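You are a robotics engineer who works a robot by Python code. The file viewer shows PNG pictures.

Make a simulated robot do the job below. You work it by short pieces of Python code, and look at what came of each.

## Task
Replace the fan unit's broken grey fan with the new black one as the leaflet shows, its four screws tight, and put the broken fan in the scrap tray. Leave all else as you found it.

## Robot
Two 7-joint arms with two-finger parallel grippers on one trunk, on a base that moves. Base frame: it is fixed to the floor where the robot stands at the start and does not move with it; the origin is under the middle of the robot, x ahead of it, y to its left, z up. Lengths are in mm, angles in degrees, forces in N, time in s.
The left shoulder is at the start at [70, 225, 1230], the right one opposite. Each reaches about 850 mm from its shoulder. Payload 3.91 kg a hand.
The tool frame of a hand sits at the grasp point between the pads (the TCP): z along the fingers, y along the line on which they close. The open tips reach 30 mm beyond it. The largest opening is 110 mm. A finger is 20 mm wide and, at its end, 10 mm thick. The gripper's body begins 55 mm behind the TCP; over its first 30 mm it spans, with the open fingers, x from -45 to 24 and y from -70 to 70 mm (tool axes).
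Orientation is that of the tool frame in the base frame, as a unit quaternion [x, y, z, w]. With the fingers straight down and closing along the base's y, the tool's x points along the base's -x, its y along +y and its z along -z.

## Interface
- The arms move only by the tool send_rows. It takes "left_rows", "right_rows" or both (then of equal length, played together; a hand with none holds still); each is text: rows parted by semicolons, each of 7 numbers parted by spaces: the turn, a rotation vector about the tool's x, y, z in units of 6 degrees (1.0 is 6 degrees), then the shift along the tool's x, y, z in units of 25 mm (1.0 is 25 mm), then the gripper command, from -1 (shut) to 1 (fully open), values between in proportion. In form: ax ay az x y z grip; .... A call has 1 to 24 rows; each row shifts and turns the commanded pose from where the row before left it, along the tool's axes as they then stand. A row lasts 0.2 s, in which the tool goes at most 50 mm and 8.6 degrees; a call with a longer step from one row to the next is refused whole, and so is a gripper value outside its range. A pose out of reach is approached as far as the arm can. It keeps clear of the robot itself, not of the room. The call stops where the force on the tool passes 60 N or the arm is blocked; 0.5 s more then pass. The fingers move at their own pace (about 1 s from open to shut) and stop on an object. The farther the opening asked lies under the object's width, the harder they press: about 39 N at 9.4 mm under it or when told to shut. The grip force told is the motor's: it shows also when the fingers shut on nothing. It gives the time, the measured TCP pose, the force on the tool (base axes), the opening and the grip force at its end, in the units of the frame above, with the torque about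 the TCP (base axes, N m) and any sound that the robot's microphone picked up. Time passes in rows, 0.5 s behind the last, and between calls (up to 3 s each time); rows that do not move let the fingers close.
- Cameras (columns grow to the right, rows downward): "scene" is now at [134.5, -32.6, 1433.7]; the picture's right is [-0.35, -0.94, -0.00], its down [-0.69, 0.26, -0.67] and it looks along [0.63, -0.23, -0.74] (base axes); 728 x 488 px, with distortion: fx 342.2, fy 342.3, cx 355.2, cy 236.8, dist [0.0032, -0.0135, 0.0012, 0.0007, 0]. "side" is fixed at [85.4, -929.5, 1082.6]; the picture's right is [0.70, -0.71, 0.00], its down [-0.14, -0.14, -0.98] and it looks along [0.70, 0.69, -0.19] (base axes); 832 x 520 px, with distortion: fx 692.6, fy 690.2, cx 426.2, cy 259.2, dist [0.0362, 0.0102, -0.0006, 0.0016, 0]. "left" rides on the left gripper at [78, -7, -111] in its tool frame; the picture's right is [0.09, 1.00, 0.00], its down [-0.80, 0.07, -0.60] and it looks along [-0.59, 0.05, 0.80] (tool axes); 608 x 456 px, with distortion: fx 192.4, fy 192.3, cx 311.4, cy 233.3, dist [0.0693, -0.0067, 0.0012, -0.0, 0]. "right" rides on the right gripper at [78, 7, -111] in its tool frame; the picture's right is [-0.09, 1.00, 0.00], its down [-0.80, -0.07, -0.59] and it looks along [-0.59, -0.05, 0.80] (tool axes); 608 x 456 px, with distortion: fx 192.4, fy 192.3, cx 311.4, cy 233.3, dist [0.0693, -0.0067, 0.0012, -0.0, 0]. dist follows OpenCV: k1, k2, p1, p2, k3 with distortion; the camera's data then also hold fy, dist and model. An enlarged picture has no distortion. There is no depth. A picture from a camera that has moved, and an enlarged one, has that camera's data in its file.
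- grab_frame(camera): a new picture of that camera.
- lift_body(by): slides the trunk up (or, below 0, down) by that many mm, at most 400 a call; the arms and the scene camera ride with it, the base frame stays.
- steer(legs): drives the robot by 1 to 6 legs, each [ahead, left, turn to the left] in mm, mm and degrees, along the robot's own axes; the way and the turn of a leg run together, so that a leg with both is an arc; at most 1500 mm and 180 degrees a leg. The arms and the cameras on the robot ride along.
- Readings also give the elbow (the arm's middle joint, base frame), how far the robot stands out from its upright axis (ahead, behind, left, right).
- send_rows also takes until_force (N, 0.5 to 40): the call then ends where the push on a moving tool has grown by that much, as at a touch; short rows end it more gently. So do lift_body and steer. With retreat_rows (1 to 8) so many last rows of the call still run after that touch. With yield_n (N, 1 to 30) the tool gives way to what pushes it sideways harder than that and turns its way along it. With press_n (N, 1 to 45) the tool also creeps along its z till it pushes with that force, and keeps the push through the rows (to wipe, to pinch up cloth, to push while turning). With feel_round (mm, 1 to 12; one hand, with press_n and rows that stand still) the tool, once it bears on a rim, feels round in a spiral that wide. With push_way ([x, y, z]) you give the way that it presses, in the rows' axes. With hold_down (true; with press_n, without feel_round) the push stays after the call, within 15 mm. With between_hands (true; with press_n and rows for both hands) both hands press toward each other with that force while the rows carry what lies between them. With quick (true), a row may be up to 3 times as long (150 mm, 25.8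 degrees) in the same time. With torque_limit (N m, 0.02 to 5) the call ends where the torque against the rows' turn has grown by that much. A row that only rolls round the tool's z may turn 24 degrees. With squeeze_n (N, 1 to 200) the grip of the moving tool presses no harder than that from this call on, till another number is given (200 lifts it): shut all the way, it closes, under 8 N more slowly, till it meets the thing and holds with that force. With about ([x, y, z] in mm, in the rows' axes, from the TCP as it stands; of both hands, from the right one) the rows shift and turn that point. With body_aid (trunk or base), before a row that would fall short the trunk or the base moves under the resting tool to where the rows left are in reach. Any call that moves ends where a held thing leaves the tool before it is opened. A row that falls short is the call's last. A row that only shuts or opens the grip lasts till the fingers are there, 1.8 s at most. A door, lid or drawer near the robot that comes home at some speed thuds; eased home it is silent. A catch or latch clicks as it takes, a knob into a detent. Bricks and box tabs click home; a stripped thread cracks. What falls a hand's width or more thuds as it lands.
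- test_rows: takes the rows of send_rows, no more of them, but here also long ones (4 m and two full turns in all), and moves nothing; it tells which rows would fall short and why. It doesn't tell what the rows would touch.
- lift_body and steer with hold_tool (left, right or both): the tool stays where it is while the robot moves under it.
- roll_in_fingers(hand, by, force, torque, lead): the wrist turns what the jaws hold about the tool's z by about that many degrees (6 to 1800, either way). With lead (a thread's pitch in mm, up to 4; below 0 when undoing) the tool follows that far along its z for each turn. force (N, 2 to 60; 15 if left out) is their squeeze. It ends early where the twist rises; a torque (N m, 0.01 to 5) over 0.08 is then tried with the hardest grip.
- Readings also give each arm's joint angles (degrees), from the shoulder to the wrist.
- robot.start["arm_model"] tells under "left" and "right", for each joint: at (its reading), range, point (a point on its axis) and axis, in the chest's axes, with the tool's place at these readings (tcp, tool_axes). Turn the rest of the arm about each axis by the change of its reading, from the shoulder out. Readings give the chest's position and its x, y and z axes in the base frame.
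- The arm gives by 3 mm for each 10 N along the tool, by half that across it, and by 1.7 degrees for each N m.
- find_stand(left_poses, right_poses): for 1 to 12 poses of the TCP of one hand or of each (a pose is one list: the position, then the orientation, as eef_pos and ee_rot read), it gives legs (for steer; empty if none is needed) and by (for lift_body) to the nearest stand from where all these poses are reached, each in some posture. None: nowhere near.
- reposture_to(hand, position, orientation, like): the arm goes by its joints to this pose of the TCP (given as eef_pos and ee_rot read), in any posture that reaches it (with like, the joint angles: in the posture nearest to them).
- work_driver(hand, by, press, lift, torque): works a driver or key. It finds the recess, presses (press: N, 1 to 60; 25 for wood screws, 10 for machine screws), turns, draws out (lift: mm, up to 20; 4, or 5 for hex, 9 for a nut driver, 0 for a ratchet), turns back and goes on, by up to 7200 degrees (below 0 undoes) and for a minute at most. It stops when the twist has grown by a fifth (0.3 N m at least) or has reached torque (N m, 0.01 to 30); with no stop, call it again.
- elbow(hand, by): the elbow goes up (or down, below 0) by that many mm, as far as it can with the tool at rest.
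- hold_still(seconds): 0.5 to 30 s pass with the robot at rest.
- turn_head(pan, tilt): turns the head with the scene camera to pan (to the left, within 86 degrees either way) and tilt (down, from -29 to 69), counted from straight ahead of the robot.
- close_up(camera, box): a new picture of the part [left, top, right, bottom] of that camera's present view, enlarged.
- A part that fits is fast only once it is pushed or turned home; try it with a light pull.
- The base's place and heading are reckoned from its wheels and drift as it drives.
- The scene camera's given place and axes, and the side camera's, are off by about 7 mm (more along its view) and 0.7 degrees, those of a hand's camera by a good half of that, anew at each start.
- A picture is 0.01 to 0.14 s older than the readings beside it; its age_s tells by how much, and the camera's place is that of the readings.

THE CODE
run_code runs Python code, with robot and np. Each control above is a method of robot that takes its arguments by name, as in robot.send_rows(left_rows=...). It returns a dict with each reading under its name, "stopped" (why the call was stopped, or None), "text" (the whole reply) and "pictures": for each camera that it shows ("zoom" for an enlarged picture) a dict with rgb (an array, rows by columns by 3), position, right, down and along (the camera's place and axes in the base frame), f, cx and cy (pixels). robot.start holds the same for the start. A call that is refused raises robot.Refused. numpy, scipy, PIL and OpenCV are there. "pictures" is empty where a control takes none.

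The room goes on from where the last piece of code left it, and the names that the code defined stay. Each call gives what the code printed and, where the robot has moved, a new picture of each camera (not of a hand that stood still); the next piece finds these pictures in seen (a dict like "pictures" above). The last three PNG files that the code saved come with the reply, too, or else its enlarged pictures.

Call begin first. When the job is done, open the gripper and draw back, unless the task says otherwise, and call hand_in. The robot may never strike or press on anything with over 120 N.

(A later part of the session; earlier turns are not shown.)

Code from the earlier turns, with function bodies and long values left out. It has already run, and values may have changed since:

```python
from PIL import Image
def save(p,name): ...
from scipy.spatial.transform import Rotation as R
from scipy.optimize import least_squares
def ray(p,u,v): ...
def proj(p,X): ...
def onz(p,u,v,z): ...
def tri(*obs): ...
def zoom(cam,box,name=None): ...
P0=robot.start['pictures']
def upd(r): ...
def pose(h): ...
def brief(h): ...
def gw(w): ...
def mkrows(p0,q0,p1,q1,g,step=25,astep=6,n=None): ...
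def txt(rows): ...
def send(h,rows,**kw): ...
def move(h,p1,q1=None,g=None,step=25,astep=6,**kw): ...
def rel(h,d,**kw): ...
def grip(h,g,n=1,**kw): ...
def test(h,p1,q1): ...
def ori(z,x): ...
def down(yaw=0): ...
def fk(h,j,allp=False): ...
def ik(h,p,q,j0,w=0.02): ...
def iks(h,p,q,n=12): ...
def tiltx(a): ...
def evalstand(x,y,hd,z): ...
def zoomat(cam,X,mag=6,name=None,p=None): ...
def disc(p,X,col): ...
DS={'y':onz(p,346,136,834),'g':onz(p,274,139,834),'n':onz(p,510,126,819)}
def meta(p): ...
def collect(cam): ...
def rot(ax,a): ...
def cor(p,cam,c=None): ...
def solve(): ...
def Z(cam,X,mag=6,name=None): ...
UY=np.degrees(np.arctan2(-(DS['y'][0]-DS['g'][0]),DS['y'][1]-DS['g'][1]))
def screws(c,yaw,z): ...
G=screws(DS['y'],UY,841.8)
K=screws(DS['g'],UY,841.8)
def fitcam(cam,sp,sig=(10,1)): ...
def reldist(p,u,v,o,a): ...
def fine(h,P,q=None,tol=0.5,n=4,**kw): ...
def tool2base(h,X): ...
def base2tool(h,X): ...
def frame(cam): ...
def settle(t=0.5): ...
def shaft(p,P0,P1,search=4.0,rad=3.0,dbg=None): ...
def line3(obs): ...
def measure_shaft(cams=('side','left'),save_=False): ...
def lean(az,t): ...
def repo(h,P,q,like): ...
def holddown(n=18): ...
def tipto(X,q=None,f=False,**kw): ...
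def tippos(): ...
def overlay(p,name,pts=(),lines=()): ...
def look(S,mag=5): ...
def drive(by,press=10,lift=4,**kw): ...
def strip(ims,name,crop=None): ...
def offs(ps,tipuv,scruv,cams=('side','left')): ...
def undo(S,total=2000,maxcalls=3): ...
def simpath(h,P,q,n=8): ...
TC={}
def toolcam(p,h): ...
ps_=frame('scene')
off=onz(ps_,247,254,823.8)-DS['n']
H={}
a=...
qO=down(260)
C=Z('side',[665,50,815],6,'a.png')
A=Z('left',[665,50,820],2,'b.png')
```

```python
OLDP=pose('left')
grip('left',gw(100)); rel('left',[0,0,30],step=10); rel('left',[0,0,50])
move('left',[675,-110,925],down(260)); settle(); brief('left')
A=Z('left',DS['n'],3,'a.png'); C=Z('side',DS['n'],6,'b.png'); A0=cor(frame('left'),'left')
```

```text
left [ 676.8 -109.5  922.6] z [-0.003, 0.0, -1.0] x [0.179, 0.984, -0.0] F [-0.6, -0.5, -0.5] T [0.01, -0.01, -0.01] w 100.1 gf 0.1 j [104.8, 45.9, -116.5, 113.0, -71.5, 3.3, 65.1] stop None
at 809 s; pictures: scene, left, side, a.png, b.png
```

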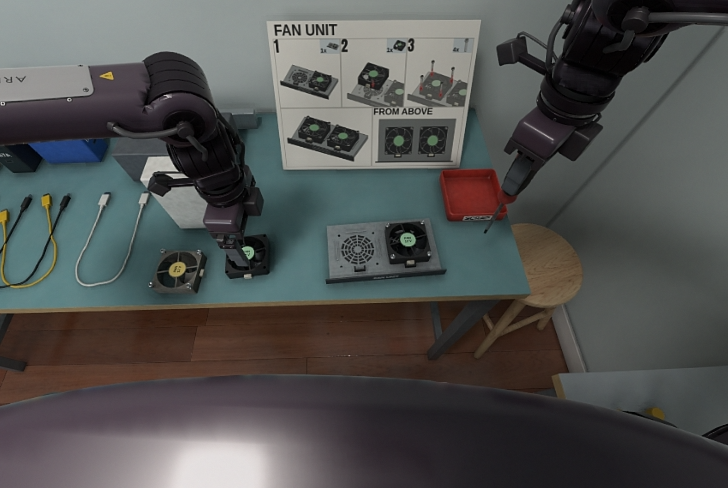

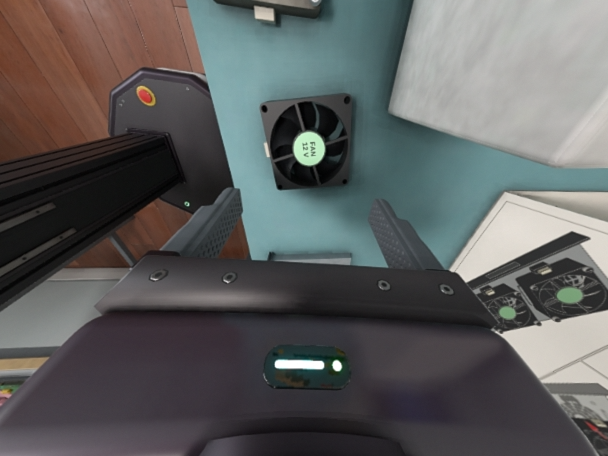

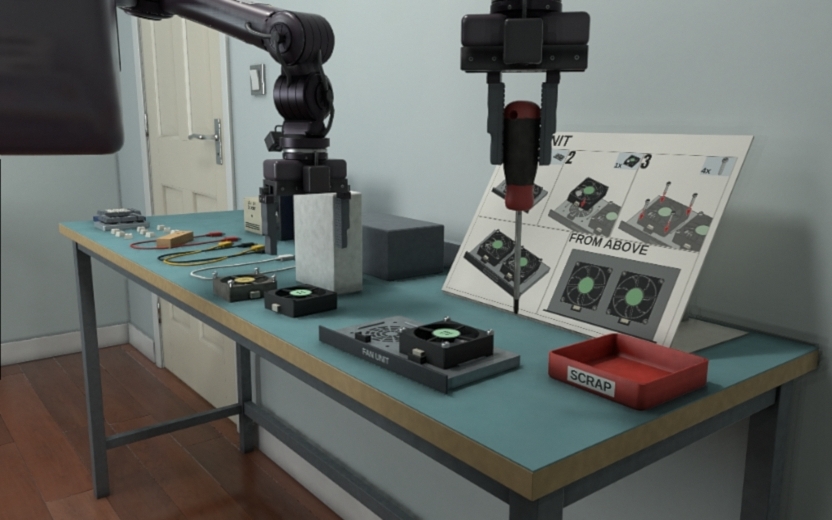

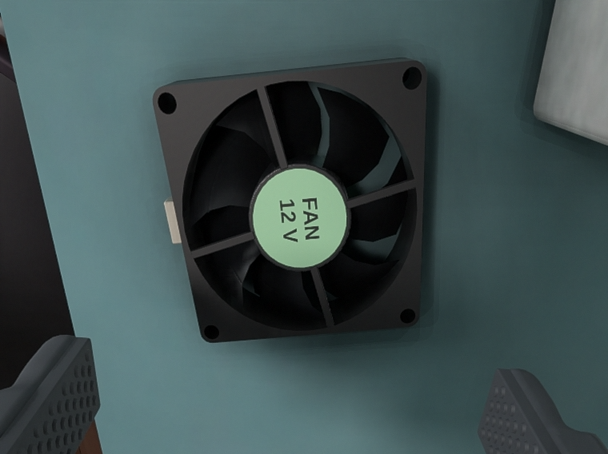

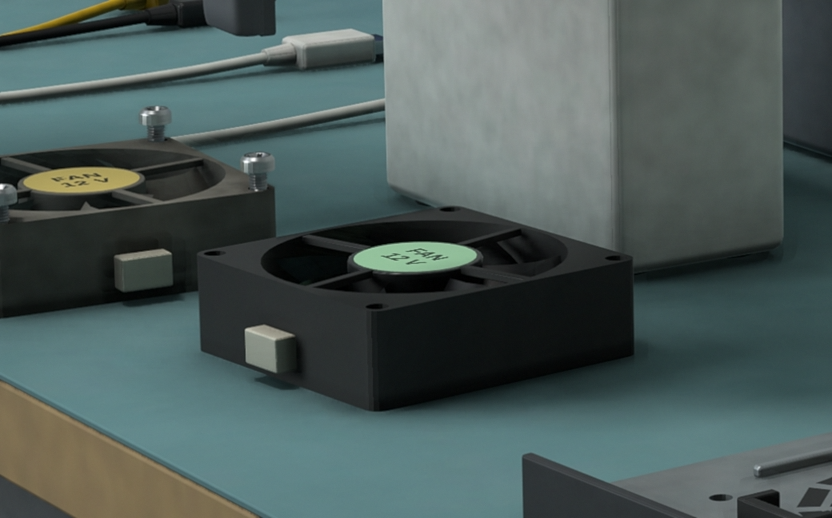

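```python
N={k:onz(A,*uv,823.6) for k,uv in {'fl':(167,103),'bl':(411.5,77.5),'fr':(211,332),'br':(408,315.5)}.items()}
print(N); nc=np.mean(list(N.values()),0)
v=(N['bl']-N['fl'])+(N['br']-N['fr']); w=(N['fl']-N['fr'])+(N['bl']-N['br'])
NY=(np.degrees(np.arctan2(v[1],v[0]))+np.degrees(np.arctan2(-w[0],w[1])))/2; print(nc,NY,np.linalg.norm(v)/2,np.linalg.norm(w)/2)
print('box bottom corner',onz(A0,388,112,799),'top corner',tri((A0,553,166),(cor(P0['side'],'side'),333,194)))
print(onz(C,782,252,799))
for yaw in (NY+360,NY):
    iks('left',[nc[0],nc[1],838],down(yaw))
iks('left',[662,-306,852],down(UY))
```

```text
{'fl': array([643.92, -48.07, 823.6 ]), 'bl': array([715.71, -48.74, 823.6 ]), 'fr': array([ 643.03, -119.81,  823.6 ]), 'br': array([ 715.17, -120.52,  823.6 ])}
[679.46 -84.29 823.6 ] -0.5624534007351556 71.96756608907403 71.76073263050719
box bottom corner [759.94 -64.49 799.  ] top corner (array([757.74, -64.84, 966.18]), array([1.22, 1.22]))
[822.1 -59.9 799. ]
  left [  -0.    7.   -9.  110.   21. -110.   -1.] elbow [352.  16. 930.] margin 5.0
  left [  -0.    7.   -9.  110.   21. -110.   -1.] elbow [352.  16. 930.] margin 5.0
  left [ 106.   -1. -133.   90.  -47.   16. -172.] elbow [ 611.  -85. 1297.] margin 0.0
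  left [  17.   -3.  -39.   93.   23. -110.   23.] elbow [421. -62. 947.] margin 5.0
at 809 s; pictures: none, as the robot has not moved
```

```python
def qfan(yaw,t=25): return rot('z',yaw)*tiltx(t)*down(180)
qN=qfan(NY); PN=nc+[0,0,-7.5]-22*qN.apply([0,0,1])
print(PN, PN+qN.apply([78,-7,-111]))
simpath('left',PN+[0,0,85],qN,3)
move('left',PN+[-10,-15,95],qN,g=gw(96)); fine('left',PN+[0,0,32],qN); settle(); brief('left')
A=Z('left',nc,2.2,'a.png'); C=Z('side',nc+[0,0,50],3,'b.png')
e=disc(A,nc,'g'); cc=onz(A,*e.mean(0),823.8); print(cc)
At=toolcam(A,'left'); print(ray(At,*e.mean(0)))
```

```text
[670.16 -84.2  836.04] [694.01 -77.43 969.6 ]
[ 110.   43. -124.  118.  -69.   -4.   45.] 0.0
[ 108.   46. -122.  124.  -70.  -17.   21.] 0.0
[  98.   57. -113.  130.  -70.  -32.  -11.] 0.0
left [671.  -83.8 868. ] z [0.42, -0.009, -0.908] x [0.908, -0.012, 0.42] F [-0.2, 0.2, 0.2] T [-0.01, -0.01, 0.01] w 96.4 gf 0.1 j [97.9, 54.7, -125.3, 126.1, -56.0, -36.8, -16.9] stop None
[680.93 -84.04 823.8 ]
(array([  72.09,   -3.56, -106.06]), array([-0.48,  0.02,  0.88]))
at 816 s; pictures: scene, left, side, a.png, b.png
```

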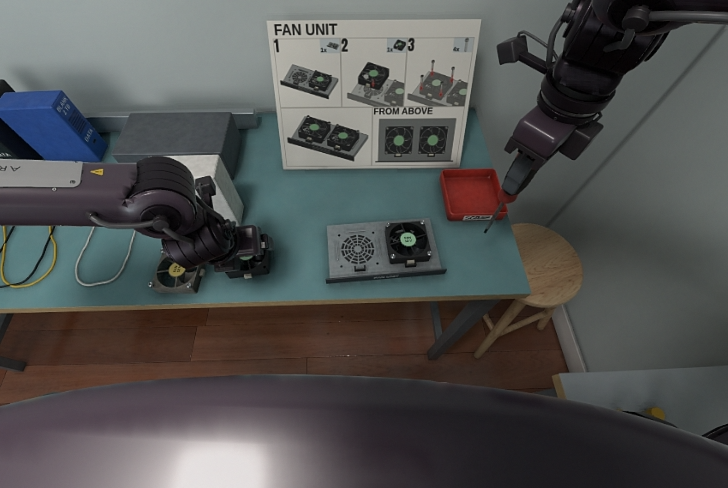

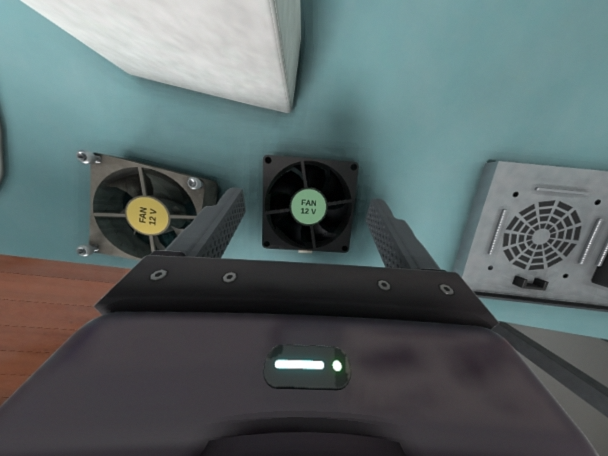

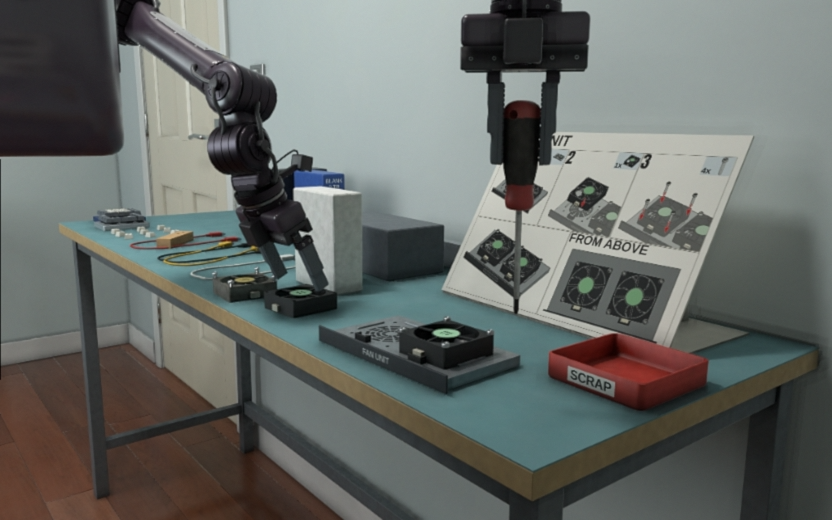

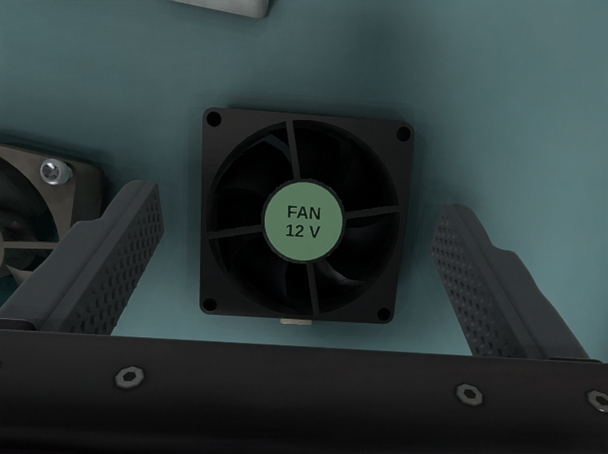

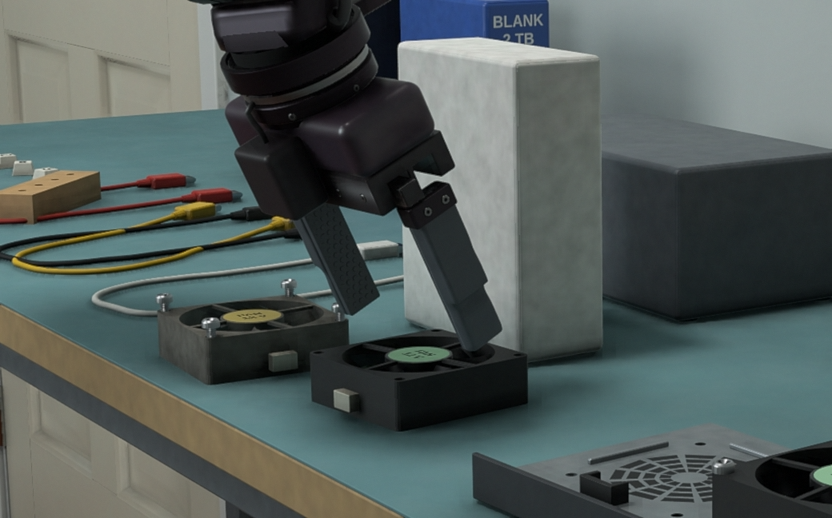

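```python
r=rel('left',[0.5,0,-32],until_force=5,step=6); settle(); brief('left')
if not r['stopped']:
    grip('left',-1,squeeze_n=8); grip('left',-1,squeeze_n=30); settle(); brief('left')
    NEWP=pose('left')
    A=Z('left',nc,2.2,'a.png'); e=disc(A,nc,'g'); print(onz(A,*e.mean(0),823.8))
    rel('left',[0,0,15],step=5); rel('left',[-10,-10,45]); brief('left')
    hc=np.array([662.4,-306.0,812.8+25]); qS=qfan(UY); PS=hc+[0,0,-7.5]-22*qS.apply([0,0,1])
    move('left',PS+[0,0,45],qS); fine('left',PS+[0,0,14],qS,until_force=5); settle(); brief('left')
    A=Z('left',hc+[0,0,14],2.2,'b.png'); C=Z('side',[652,-306,825],6,'c.png')
```

```text
left [670.5 -82.4 835. ] z [0.42, -0.009, -0.908] x [0.908, -0.012, 0.42] F [0.2, -0.3, -0.5] T [-0.01, 0.02, -0.02] w 96.4 gf 0.0 j [90.2, 54.5, -123.8, 122.0, -50.5, -40.5, -22.6] stop None
left [670.5 -83.3 834.7] z [0.418, -0.007, -0.908] x [0.908, -0.013, 0.418] F [1.3, -0.3, 3.3] T [0.02, 0.1, -0.01] w 79.2 gf 26.4 j [90.2, 54.4, -123.6, 122.0, -51.0, -40.2, -22.4] stop None
[681.24 -82.39 823.8 ]
left [661.7 -93.  894. ] z [0.42, -0.009, -0.908] x [0.907, -0.014, 0.42] F [-0.2, 0.1, -2.0] T [0.01, 0.02, 0.0] w 79.2 gf 27.1 j [96.5, 54.9, -117.8, 129.3, -65.1, -35.6, -11.2] stop None
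left [ 654.  -306.2  866.4] z [0.418, -0.023, -0.908] x [0.907, -0.048, 0.418] F [0.1, -1.0, -0.2] T [0.04, -0.01, 0.0] w 79.2 gf 26.8 j [95.2, 5.2, -117.4, 103.0, -68.6, -25.1, 14.7] stop None
at 829 s; pictures: scene, left, side, a.png, b.png, c.png
```

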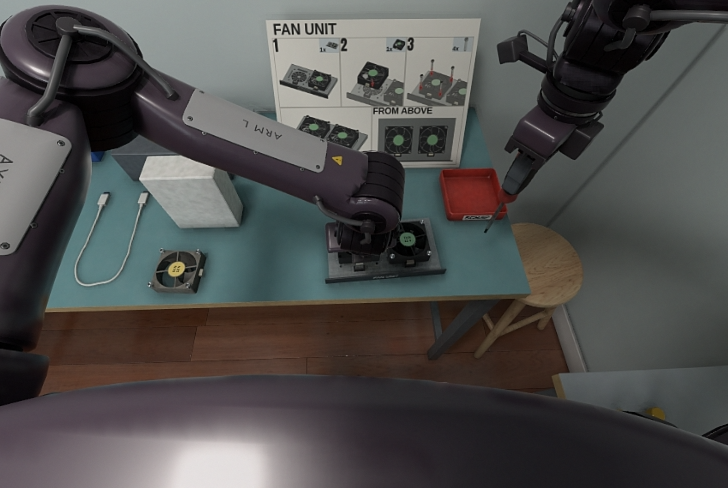

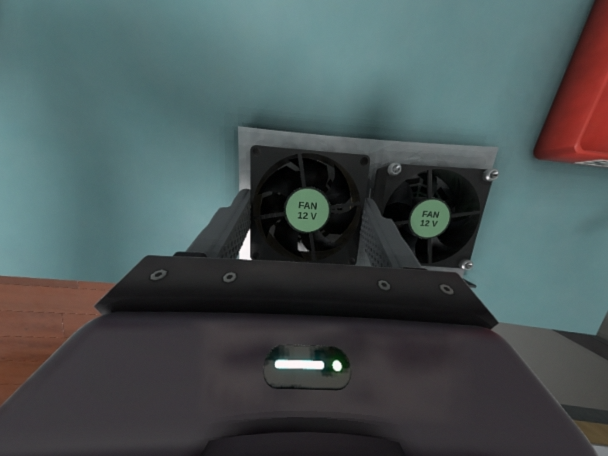

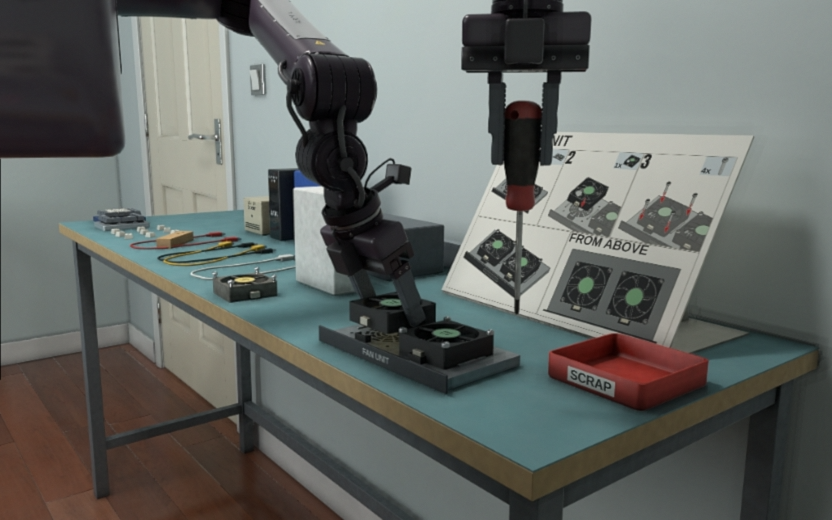

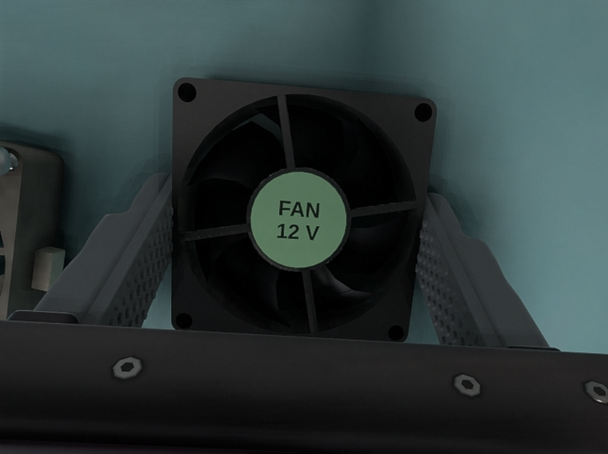

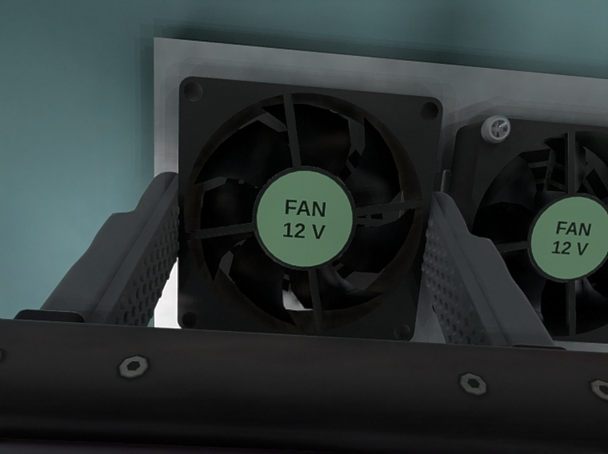

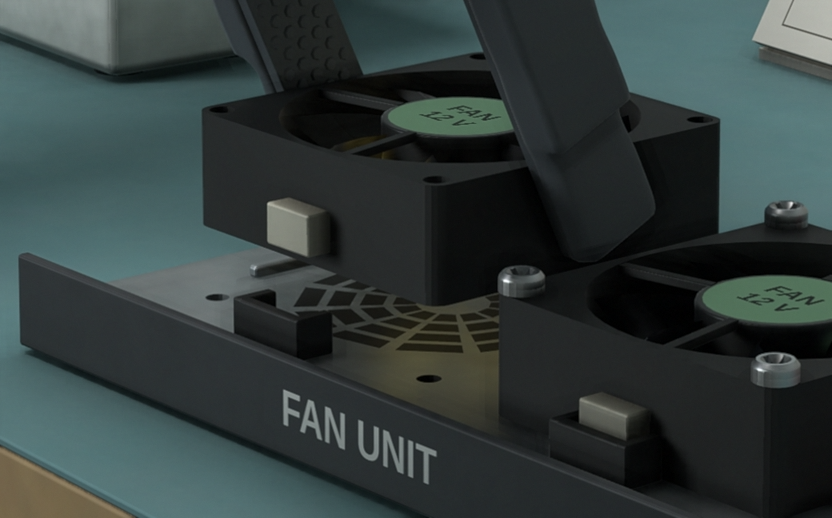

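```python
def localfit(p,pts,sig=(1.0,0.3)):
    def f(c): return np.r_[np.concatenate([proj(cor(p,None,c),X)-np.array(uv) for X,uv in pts])/0.7,c[:3]/sig[0],c[3:]/sig[1]]
    s=least_squares(f,np.zeros(6)); print('local',s.x,np.round(s.fun[:-6]*.7,1)); return cor(p,None,s.x)
Ag=Z('left',DS['g'],3); e=disc(Ag,DS['g'],'g'); print('g via left',onz(Ag,*e.mean(0),DS['g'][2]),DS['g'])
eg=proj(A,onz(Ag,*e.mean(0),DS['g'][2]))
Al=localfit(A,[(DS['g'],eg),(K['bl'],(499,128))])
Cl=localfit(C,[(K['fl'],(521,273.5)),(K['bl'],(786,206.5)),(K['fr'],(776,362)),(np.r_[G['fl'][:2],812.9],(217,297)),(np.r_[G['fr'][:2],812.9],(429,378.5))],(3,0.3))
for k,a,c in [('bl',(193,91.5),(482,56)),('br',(430.5,109.5),(701,119.5)),('fr',(402,332),(434,179.5))]:
    X,e_=tri((Al,*a),(Cl,*c)); print(k,X,e_,X-G[k])
print('fl',onz(Cl,219,108,854.5)-G['fl'])
```

```text
g via left [ 657.65 -405.63  837.66] [ 656.9  -406.47  837.66]
local [ 0.09  0.39 -0.27 -0.12  0.1   0.02] [ 0.2  0.1 -0.2 -0. ]
local [ 0.78 -8.16 -1.35 -0.55 -0.01  0.28] [ 0.8 -0.5  0.5  0.8 -0.2 -0.7 -0.1  0.2 -1.   0.2]
bl [ 701.44 -273.15  854.5 ] [0.13 0.13] [ 1.26 -0.66 12.7 ]
br [ 697.91 -344.93  854.51] [0.1 0.1] [ 1.71 -1.05 12.71]
fr [ 625.83 -340.6   854.34] [0.06 0.06] [ 1.03 -0.71 12.54]
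fl [ 0.94 -0.18 12.7 ]
at 829 s; pictures: 630_zoom.png
```

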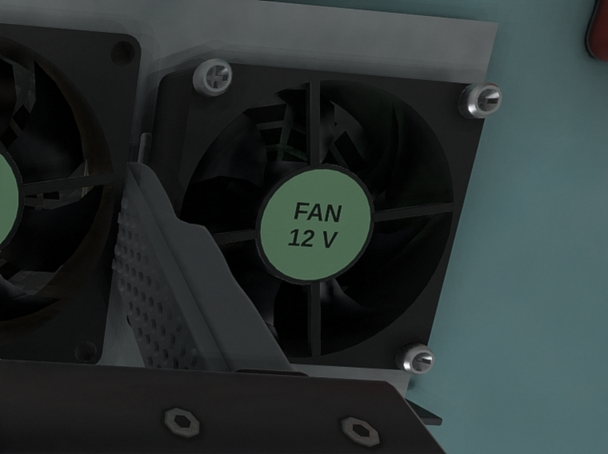

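```python
r=rel('left',[-1.2,0.7,-10],step=2,until_force=4); settle(); brief('left')
A=Z('left',hc+[0,-20,6],2.2,'b.png'); C=Z('side',[652,-306,825],6,'c.png')
def fanoff(h):
    Ag=Z('left',DS['g'],3); An=Z('left',hc+[0,0,h],3)
    g=onz(Ag,*disc(Ag,DS['g'],'g').mean(0),DS['g'][2]); n=onz(An,*disc(An,hc+[0,0,h],'g').mean(0),DS['y'][2]+h)
    return (n-g)-(DS['y']-DS['g'])
print(fanoff(6.8))
```

```text
left [ 653.9 -305.2  855.3] z [0.418, -0.023, -0.908] x [0.907, -0.05, 0.418] F [-0.2, -0.3, -1.0] T [0.01, 0.01, -0.01] w 79.2 gf 26.7 j [94.1, 4.9, -118.2, 102.3, -67.7, -26.0, 14.3] stop None
[ 0.95 -0.01  6.8 ]
at 831 s; pictures: scene, left, side, b.png, c.png
```

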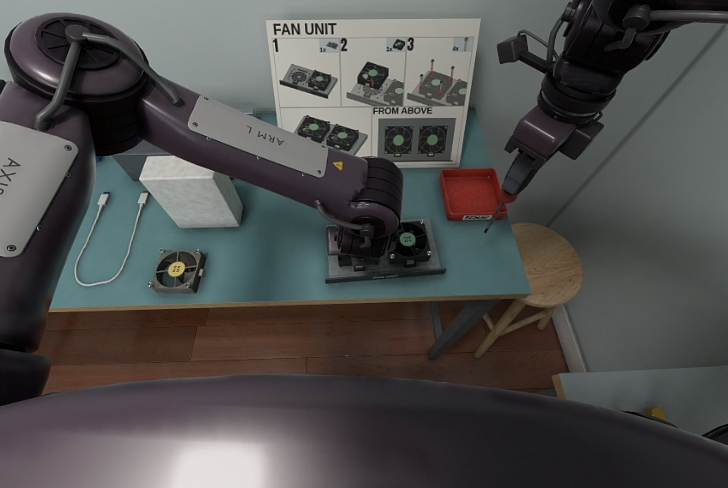

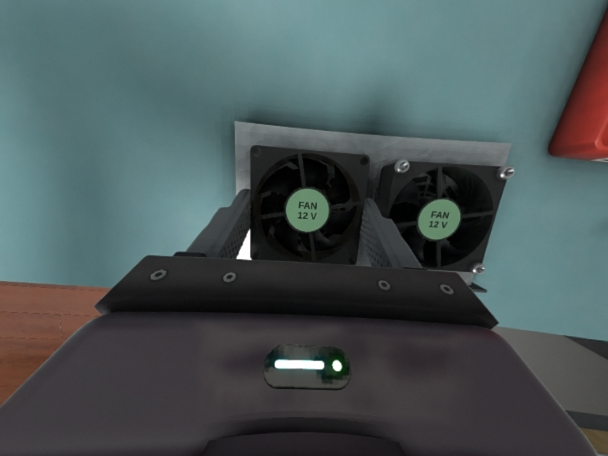

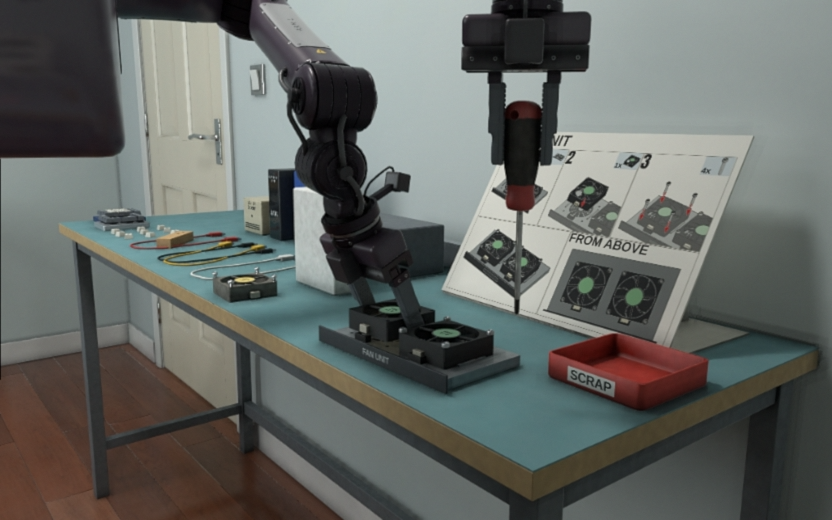

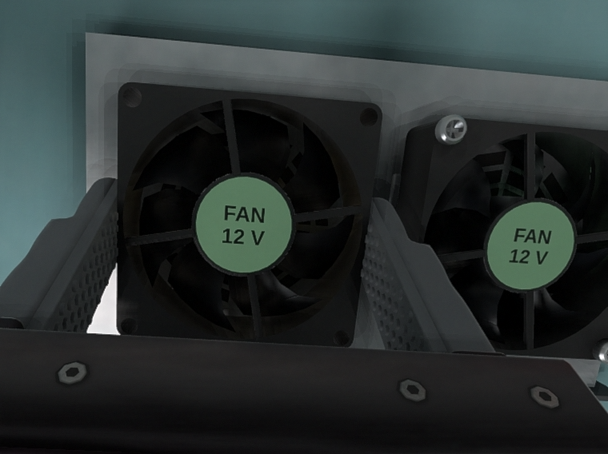

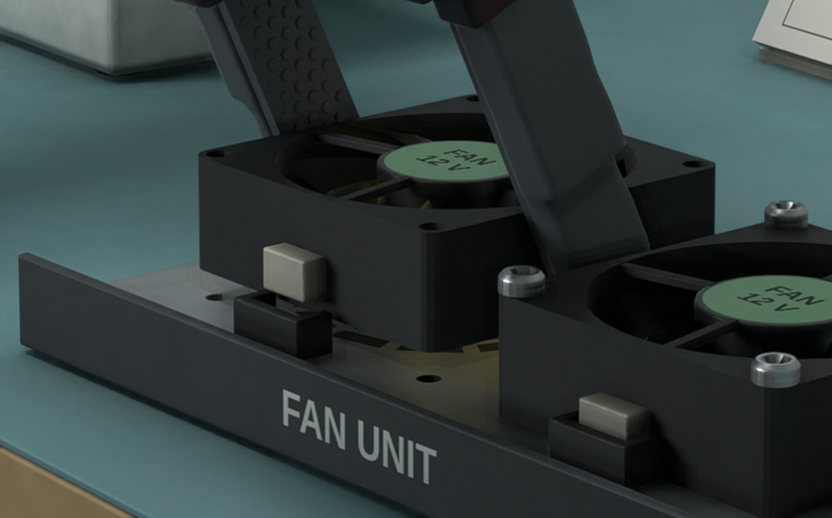

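```python
rel('left',[-0.6,0,-1],step=1,until_force=4)
r=rel('left',[0,0,-9],step=1,until_force=6); settle(); brief('left'); print(r['text'][-200:])
A=Z('left',hc+[0,-20,0],2.2,'b.png'); C=Z('side',[652,-306,825],6,'c.png')
print(fanoff(0))
Cl=localfit(C,[(K['fl'],(521,273.5)),(K['bl'],(786,206.5)),(K['fr'],(776,362)),(np.r_[G['fl'][:2],812.9],(217,297)),(np.r_[G['fr'][:2],812.9],(429,378.5))],(3,0.3))
print({k:proj(Cl,np.r_[G[k][:2],837.7]) for k in G})
```

```text
STOP stopped in row 6 (left hand): the force on the tool changed by as much as was asked; the commanded pose now lies on the row's line, as far along as the tool got
left [ 651.4 -303.4  852.3] z [0.418, -0.023, -0.908] x [0.907, -0.048, 0.418] F [0.4, -0.7, 0.2] T [0.02, -0.02, -0.04] w 79.2 gf 26.5 j [93.6, 4.9, -118.5, 102.2, -67.5, -26.5, 14.3] stop None
0019, 1.0]]
head pan, tilt: [2.0, 59.9]
stopped in row 6 (left hand): the force on the tool changed by as much as was asked; the commanded pose now lies on the row's line, as far along as the tool got
[-0.62  0.86  0.  ]
local [ 0.78 -8.16 -1.35 -0.55 -0.01  0.28] [ 0.8 -0.5  0.5  0.8 -0.2 -0.7 -0.1  0.2 -1.   0.2]
{'fl': array([215.79, 185.21]), 'fr': array([428.04, 260.13]), 'bl': array([475.04, 129.27]), 'br': array([691.21, 196.83])}
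at 834 s; pictures: scene, left, side, b.png, c.png
```

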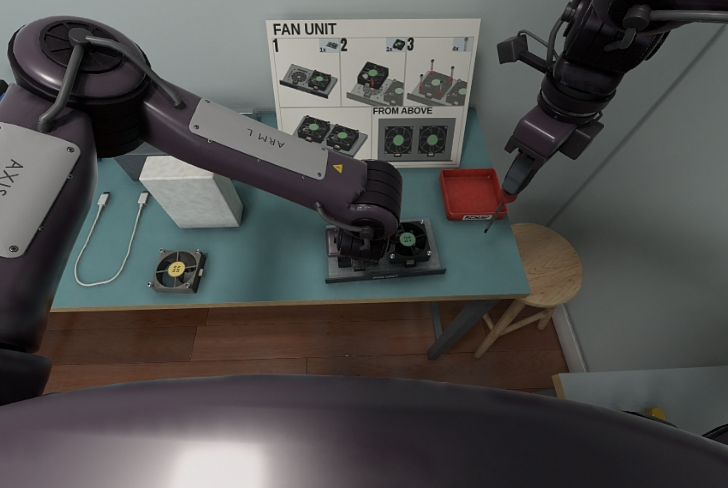

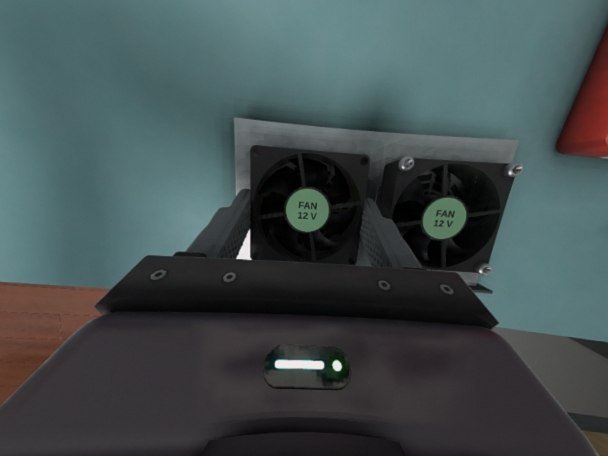

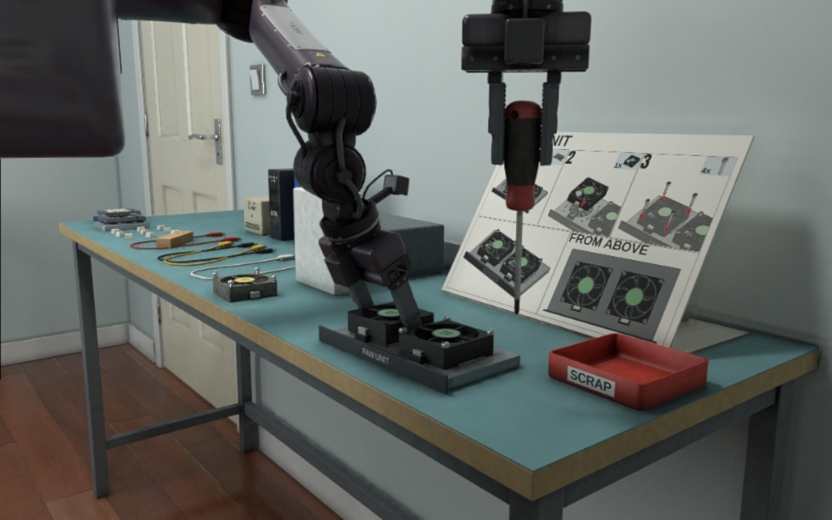

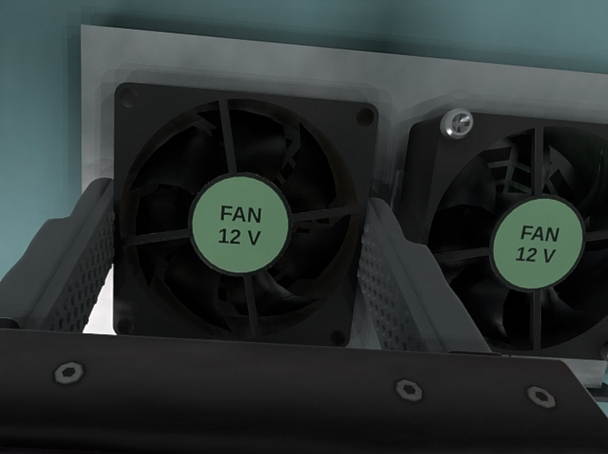

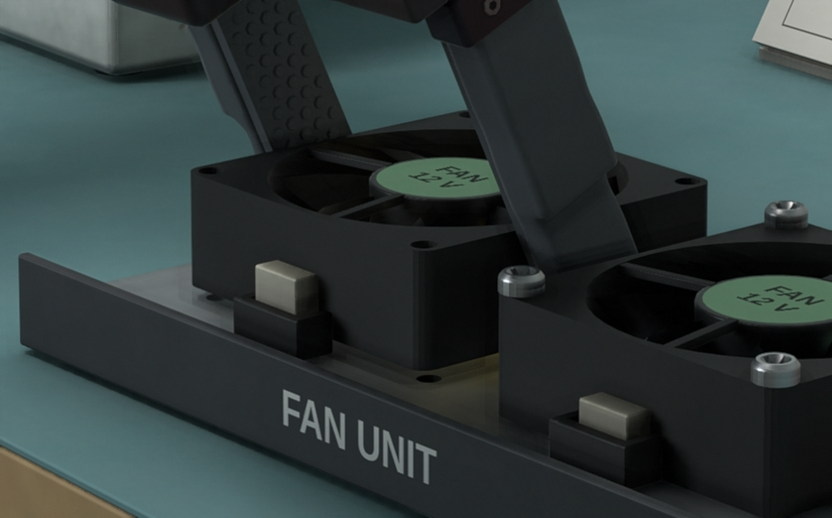

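```python
CLC=np.array([0.78,-8.16,-1.35,-0.55,-0.01,0.28])
def fanpose(A,C,scr,lu,su):
    Ag=Z('left',DS['g'],3); e=disc(Ag,DS['g'],'g'); eg=proj(A,onz(Ag,*e.mean(0),DS['g'][2]))
    Al=localfit(A,[(DS['g'],eg),(K['bl'],scr)]); Cl=cor(C,None,CLC)
    for k in lu:
        X,e_=tri((Al,*lu[k]),(Cl,*su[k])); print(k,X-np.r_[G[k][:2],837.7],e_)
fanpose(A,C,(459,123),{'bl':(128,96),'br':(366,117),'fr':(337,337),'fl':(125,326)},{'bl':(464,114),'br':(687,181),'fr':(423,244.5),'fl':(207,170.5)})
```

```text
local [ 1.32  0.21 -0.14  0.05  0.17  0.23] [-0.4 -0.   0.5  0.1]
bl [-0.44  1.87  3.27] [0.85 0.85]
br [-0.48  0.54  3.54] [0.18 0.18]
fr [-0.35  1.2   3.1 ] [0.1 0.1]
fl [-0.68  1.67  2.97] [0.22 0.22]
at 834 s; pictures: 655_zoom.png
```

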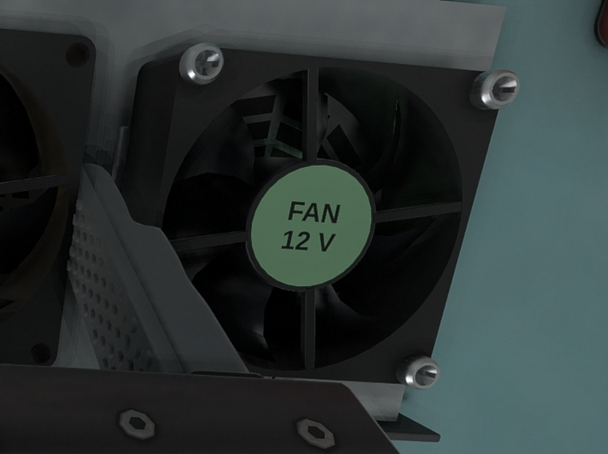

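```python
rel('left',[0,0,0.8]); rel('left',[0.4,-1.5,0]); settle(); print(fanoff(4))
r=rel('left',[0,0,-7],step=1,until_force=6); settle(); brief('left')
A=Z('left',hc+[0,-20,0],2.2,'b.png'); C=Z('side',[652,-306,825],6,'c.png')
print(fanoff(0))
```

```text
[0.21 0.41 4.  ]
STOP stopped in row 7 (left hand): the force on the tool changed by as much as was asked; the commanded pose now lies on the row's line, as far along as the tool got
left [ 654.1 -306.7  849.5] z [0.418, -0.023, -0.908] x [0.907, -0.048, 0.418] F [-0.6, 0.2, 0.0] T [0.02, 0.02, 0.0] w 79.2 gf 26.4 j [93.2, 4.7, -118.7, 101.6, -67.2, -26.7, 13.9] stop None
[ 0.25 -0.56  0.  ]
at 838 s; pictures: scene, left, side, b.png, c.png
```

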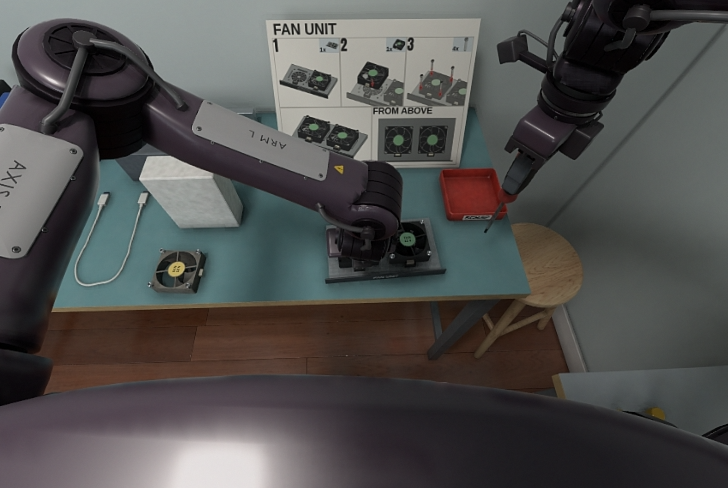

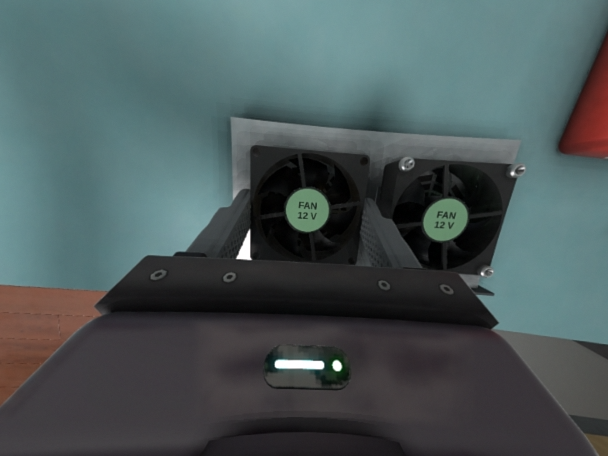

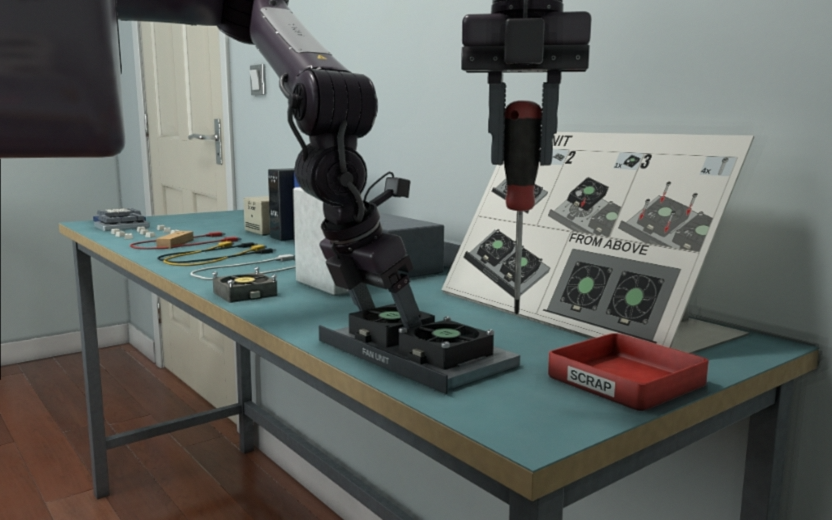

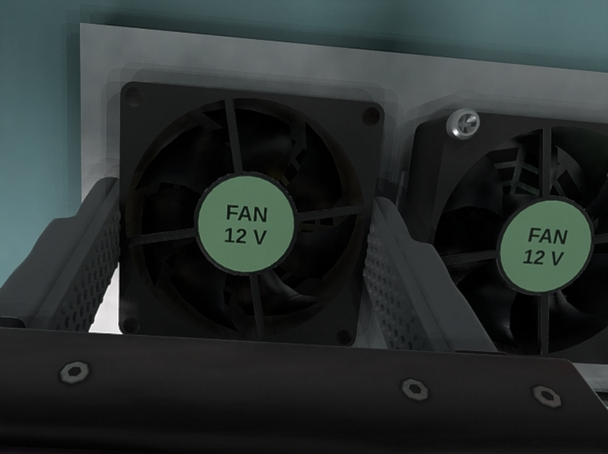

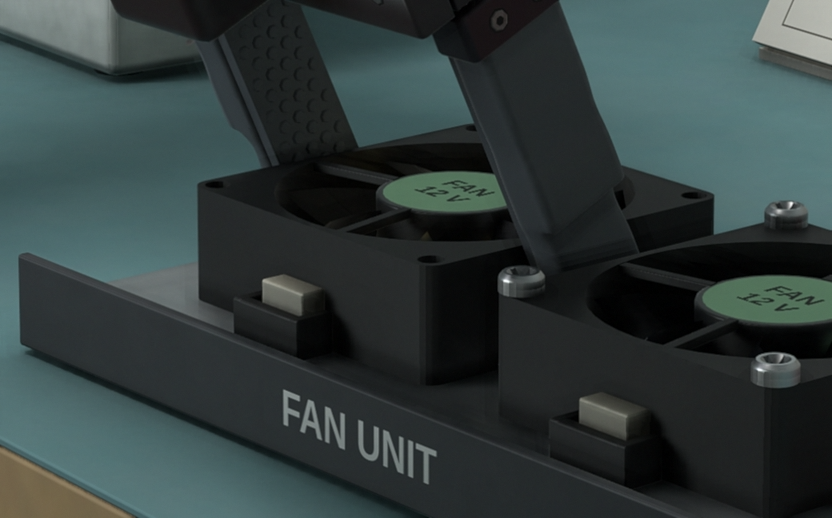

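```python
r=rel('left',[0,0,-4],step=1,until_force=10); brief('left'); print(r['text'][-150:])
grip('left',gw(88)); settle(); brief('left')
rel('left',[0,0,25],step=5,until_force=5); rel('left',[0,0,25])
move('left',[640,-300,915],down(177)); settle(); brief('left')
A=Z('left',hc,2.5,'b.png'); C=Z('side',[652,-306,825],6,'c.png'); print(fanoff(0))
```

```text
STOP stopped in row 4 (left hand): the force on the tool changed by as much as was asked; the commanded pose now lies on the row's line, as far along as the tool got
left [ 654.1 -306.9  849.5] z [0.418, -0.023, -0.908] x [0.907, -0.048, 0.418] F [0.8, -0.1, -0.8] T [-0.01, 0.0, 0.01] w 79.2 gf 26.7 j [93.2, 4.7, -118.6, 101.5, -67.2, -26.7, 13.9] stop stopped in row 4 (left hand): the force on the tool changed by as much as was asked; the commanded pose now lies on the row's line, as far along as the tool got
 row 4 (left hand): the force on the tool changed by as much as was asked; the commanded pose now lies on the row's line, as far along as the tool got
left [ 652.1 -307.2  849.5] z [0.418, -0.023, -0.908] x [0.907, -0.048, 0.418] F [1.1, 0.8, -0.1] T [-0.04, 0.04, 0.04] w 88.5 gf 0.1 j [93.1, 4.5, -118.5, 101.4, -67.3, -26.6, 14.0] stop None
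left [ 639.4 -299.8  914.3] z [-0.002, -0.002, -1.0] x [0.998, -0.056, -0.002] F [-0.7, 0.4, 0.1] T [0.01, 0.01, 0.0] w 88.5 gf 0.0 j [99.7, 11.8, -109.7, 98.1, -71.0, 6.8, 2.7] stop None
[ 0.3  -0.44  0.  ]
at 845 s; pictures: scene, left, side, b.png, c.png
```

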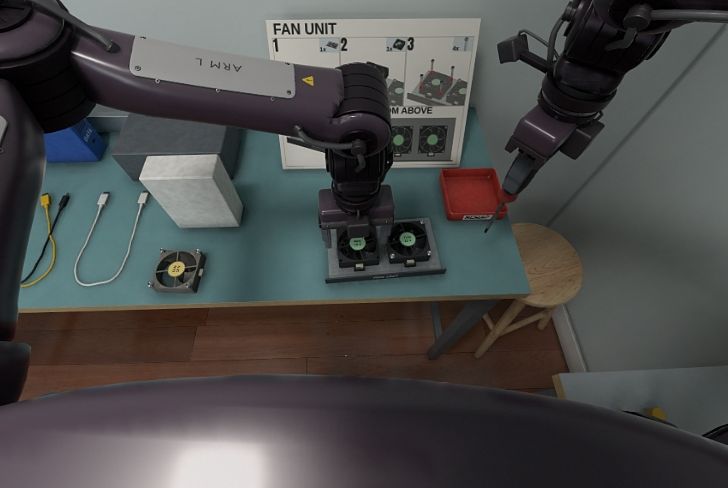

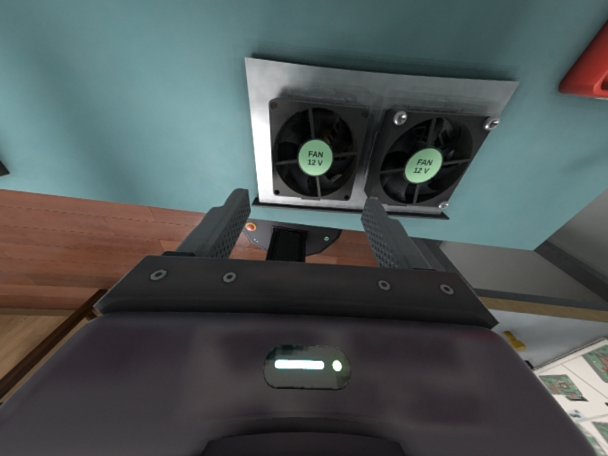

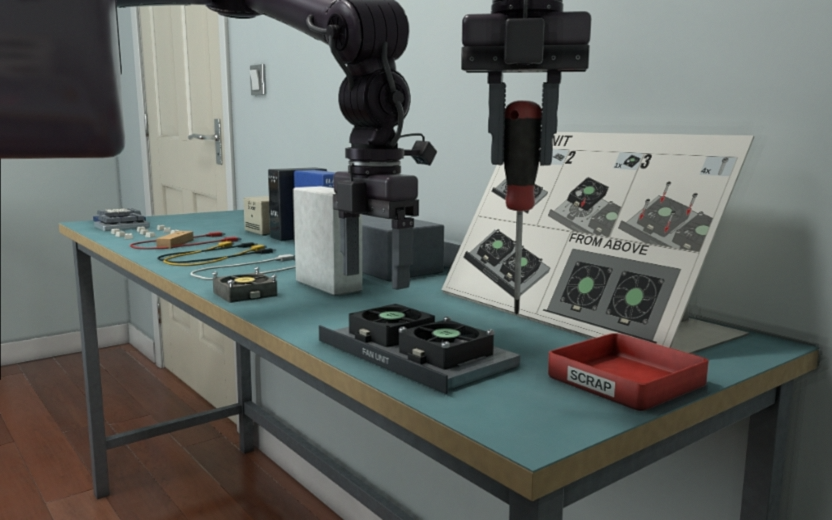

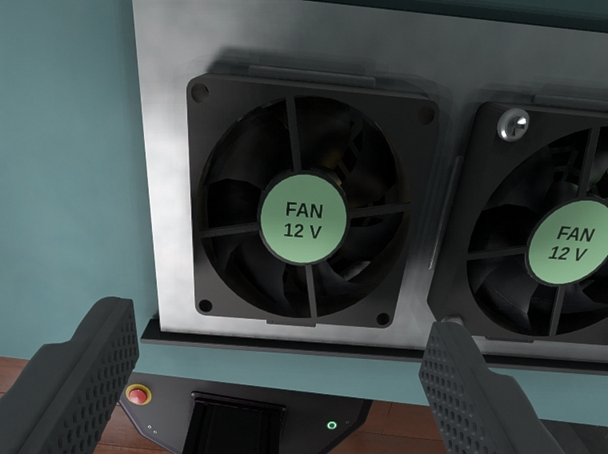

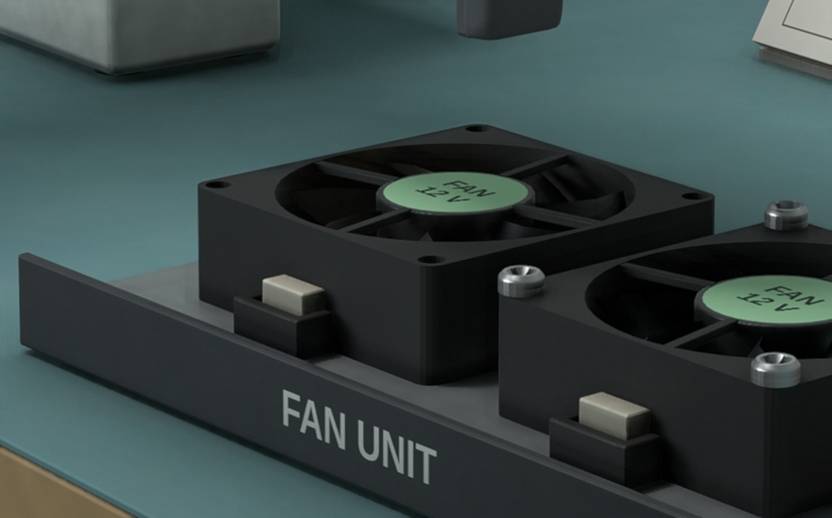

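```python
NEW_C=C
move('left',[660,-130,935],down(260),g=gw(26)); move('left',[690,20,925],down(345)); settle(); brief('left')
oc=OLDP[0]+OLDP[1].apply([-2,0,0]); oc[2]=823.8
A=Z('left',oc,2.5,'a.png'); C=Z('side',oc,6,'b.png')
e=disc(A,oc,'y'); print(oc,onz(A,*e.mean(0),823.8))
O=screws(onz(A,*e.mean(0),823.8),-10.3,833); print(O)
overlay(A,'a.png',[(X,(255,0,0)) for X in O.values()]); overlay(C,'b.png',[(X,(255,0,0)) for X in O.values()]);
```

```text
left [691.   20.7 925.4] z [0.0, 0.002, -1.0] x [-0.966, 0.258, 0.0] F [0.3, -0.1, -0.3] T [-0.02, 0.0, 0.0] w 25.9 gf 0.0 j [104.4, 67.8, -114.8, 111.5, -77.2, 0.5, 127.7] stop None
[664.94  47.73 823.8 ] [665.52  46.29 823.8 ]
{'fl': array([636.73,  87.85, 833.  ]), 'fr': array([623.95,  17.5 , 833.  ]), 'bl': array([707.08,  75.07, 833.  ]), 'br': array([694.3 ,   4.72, 833.  ])}
at 853 s; pictures: scene, left, side, a.png, b.png
```

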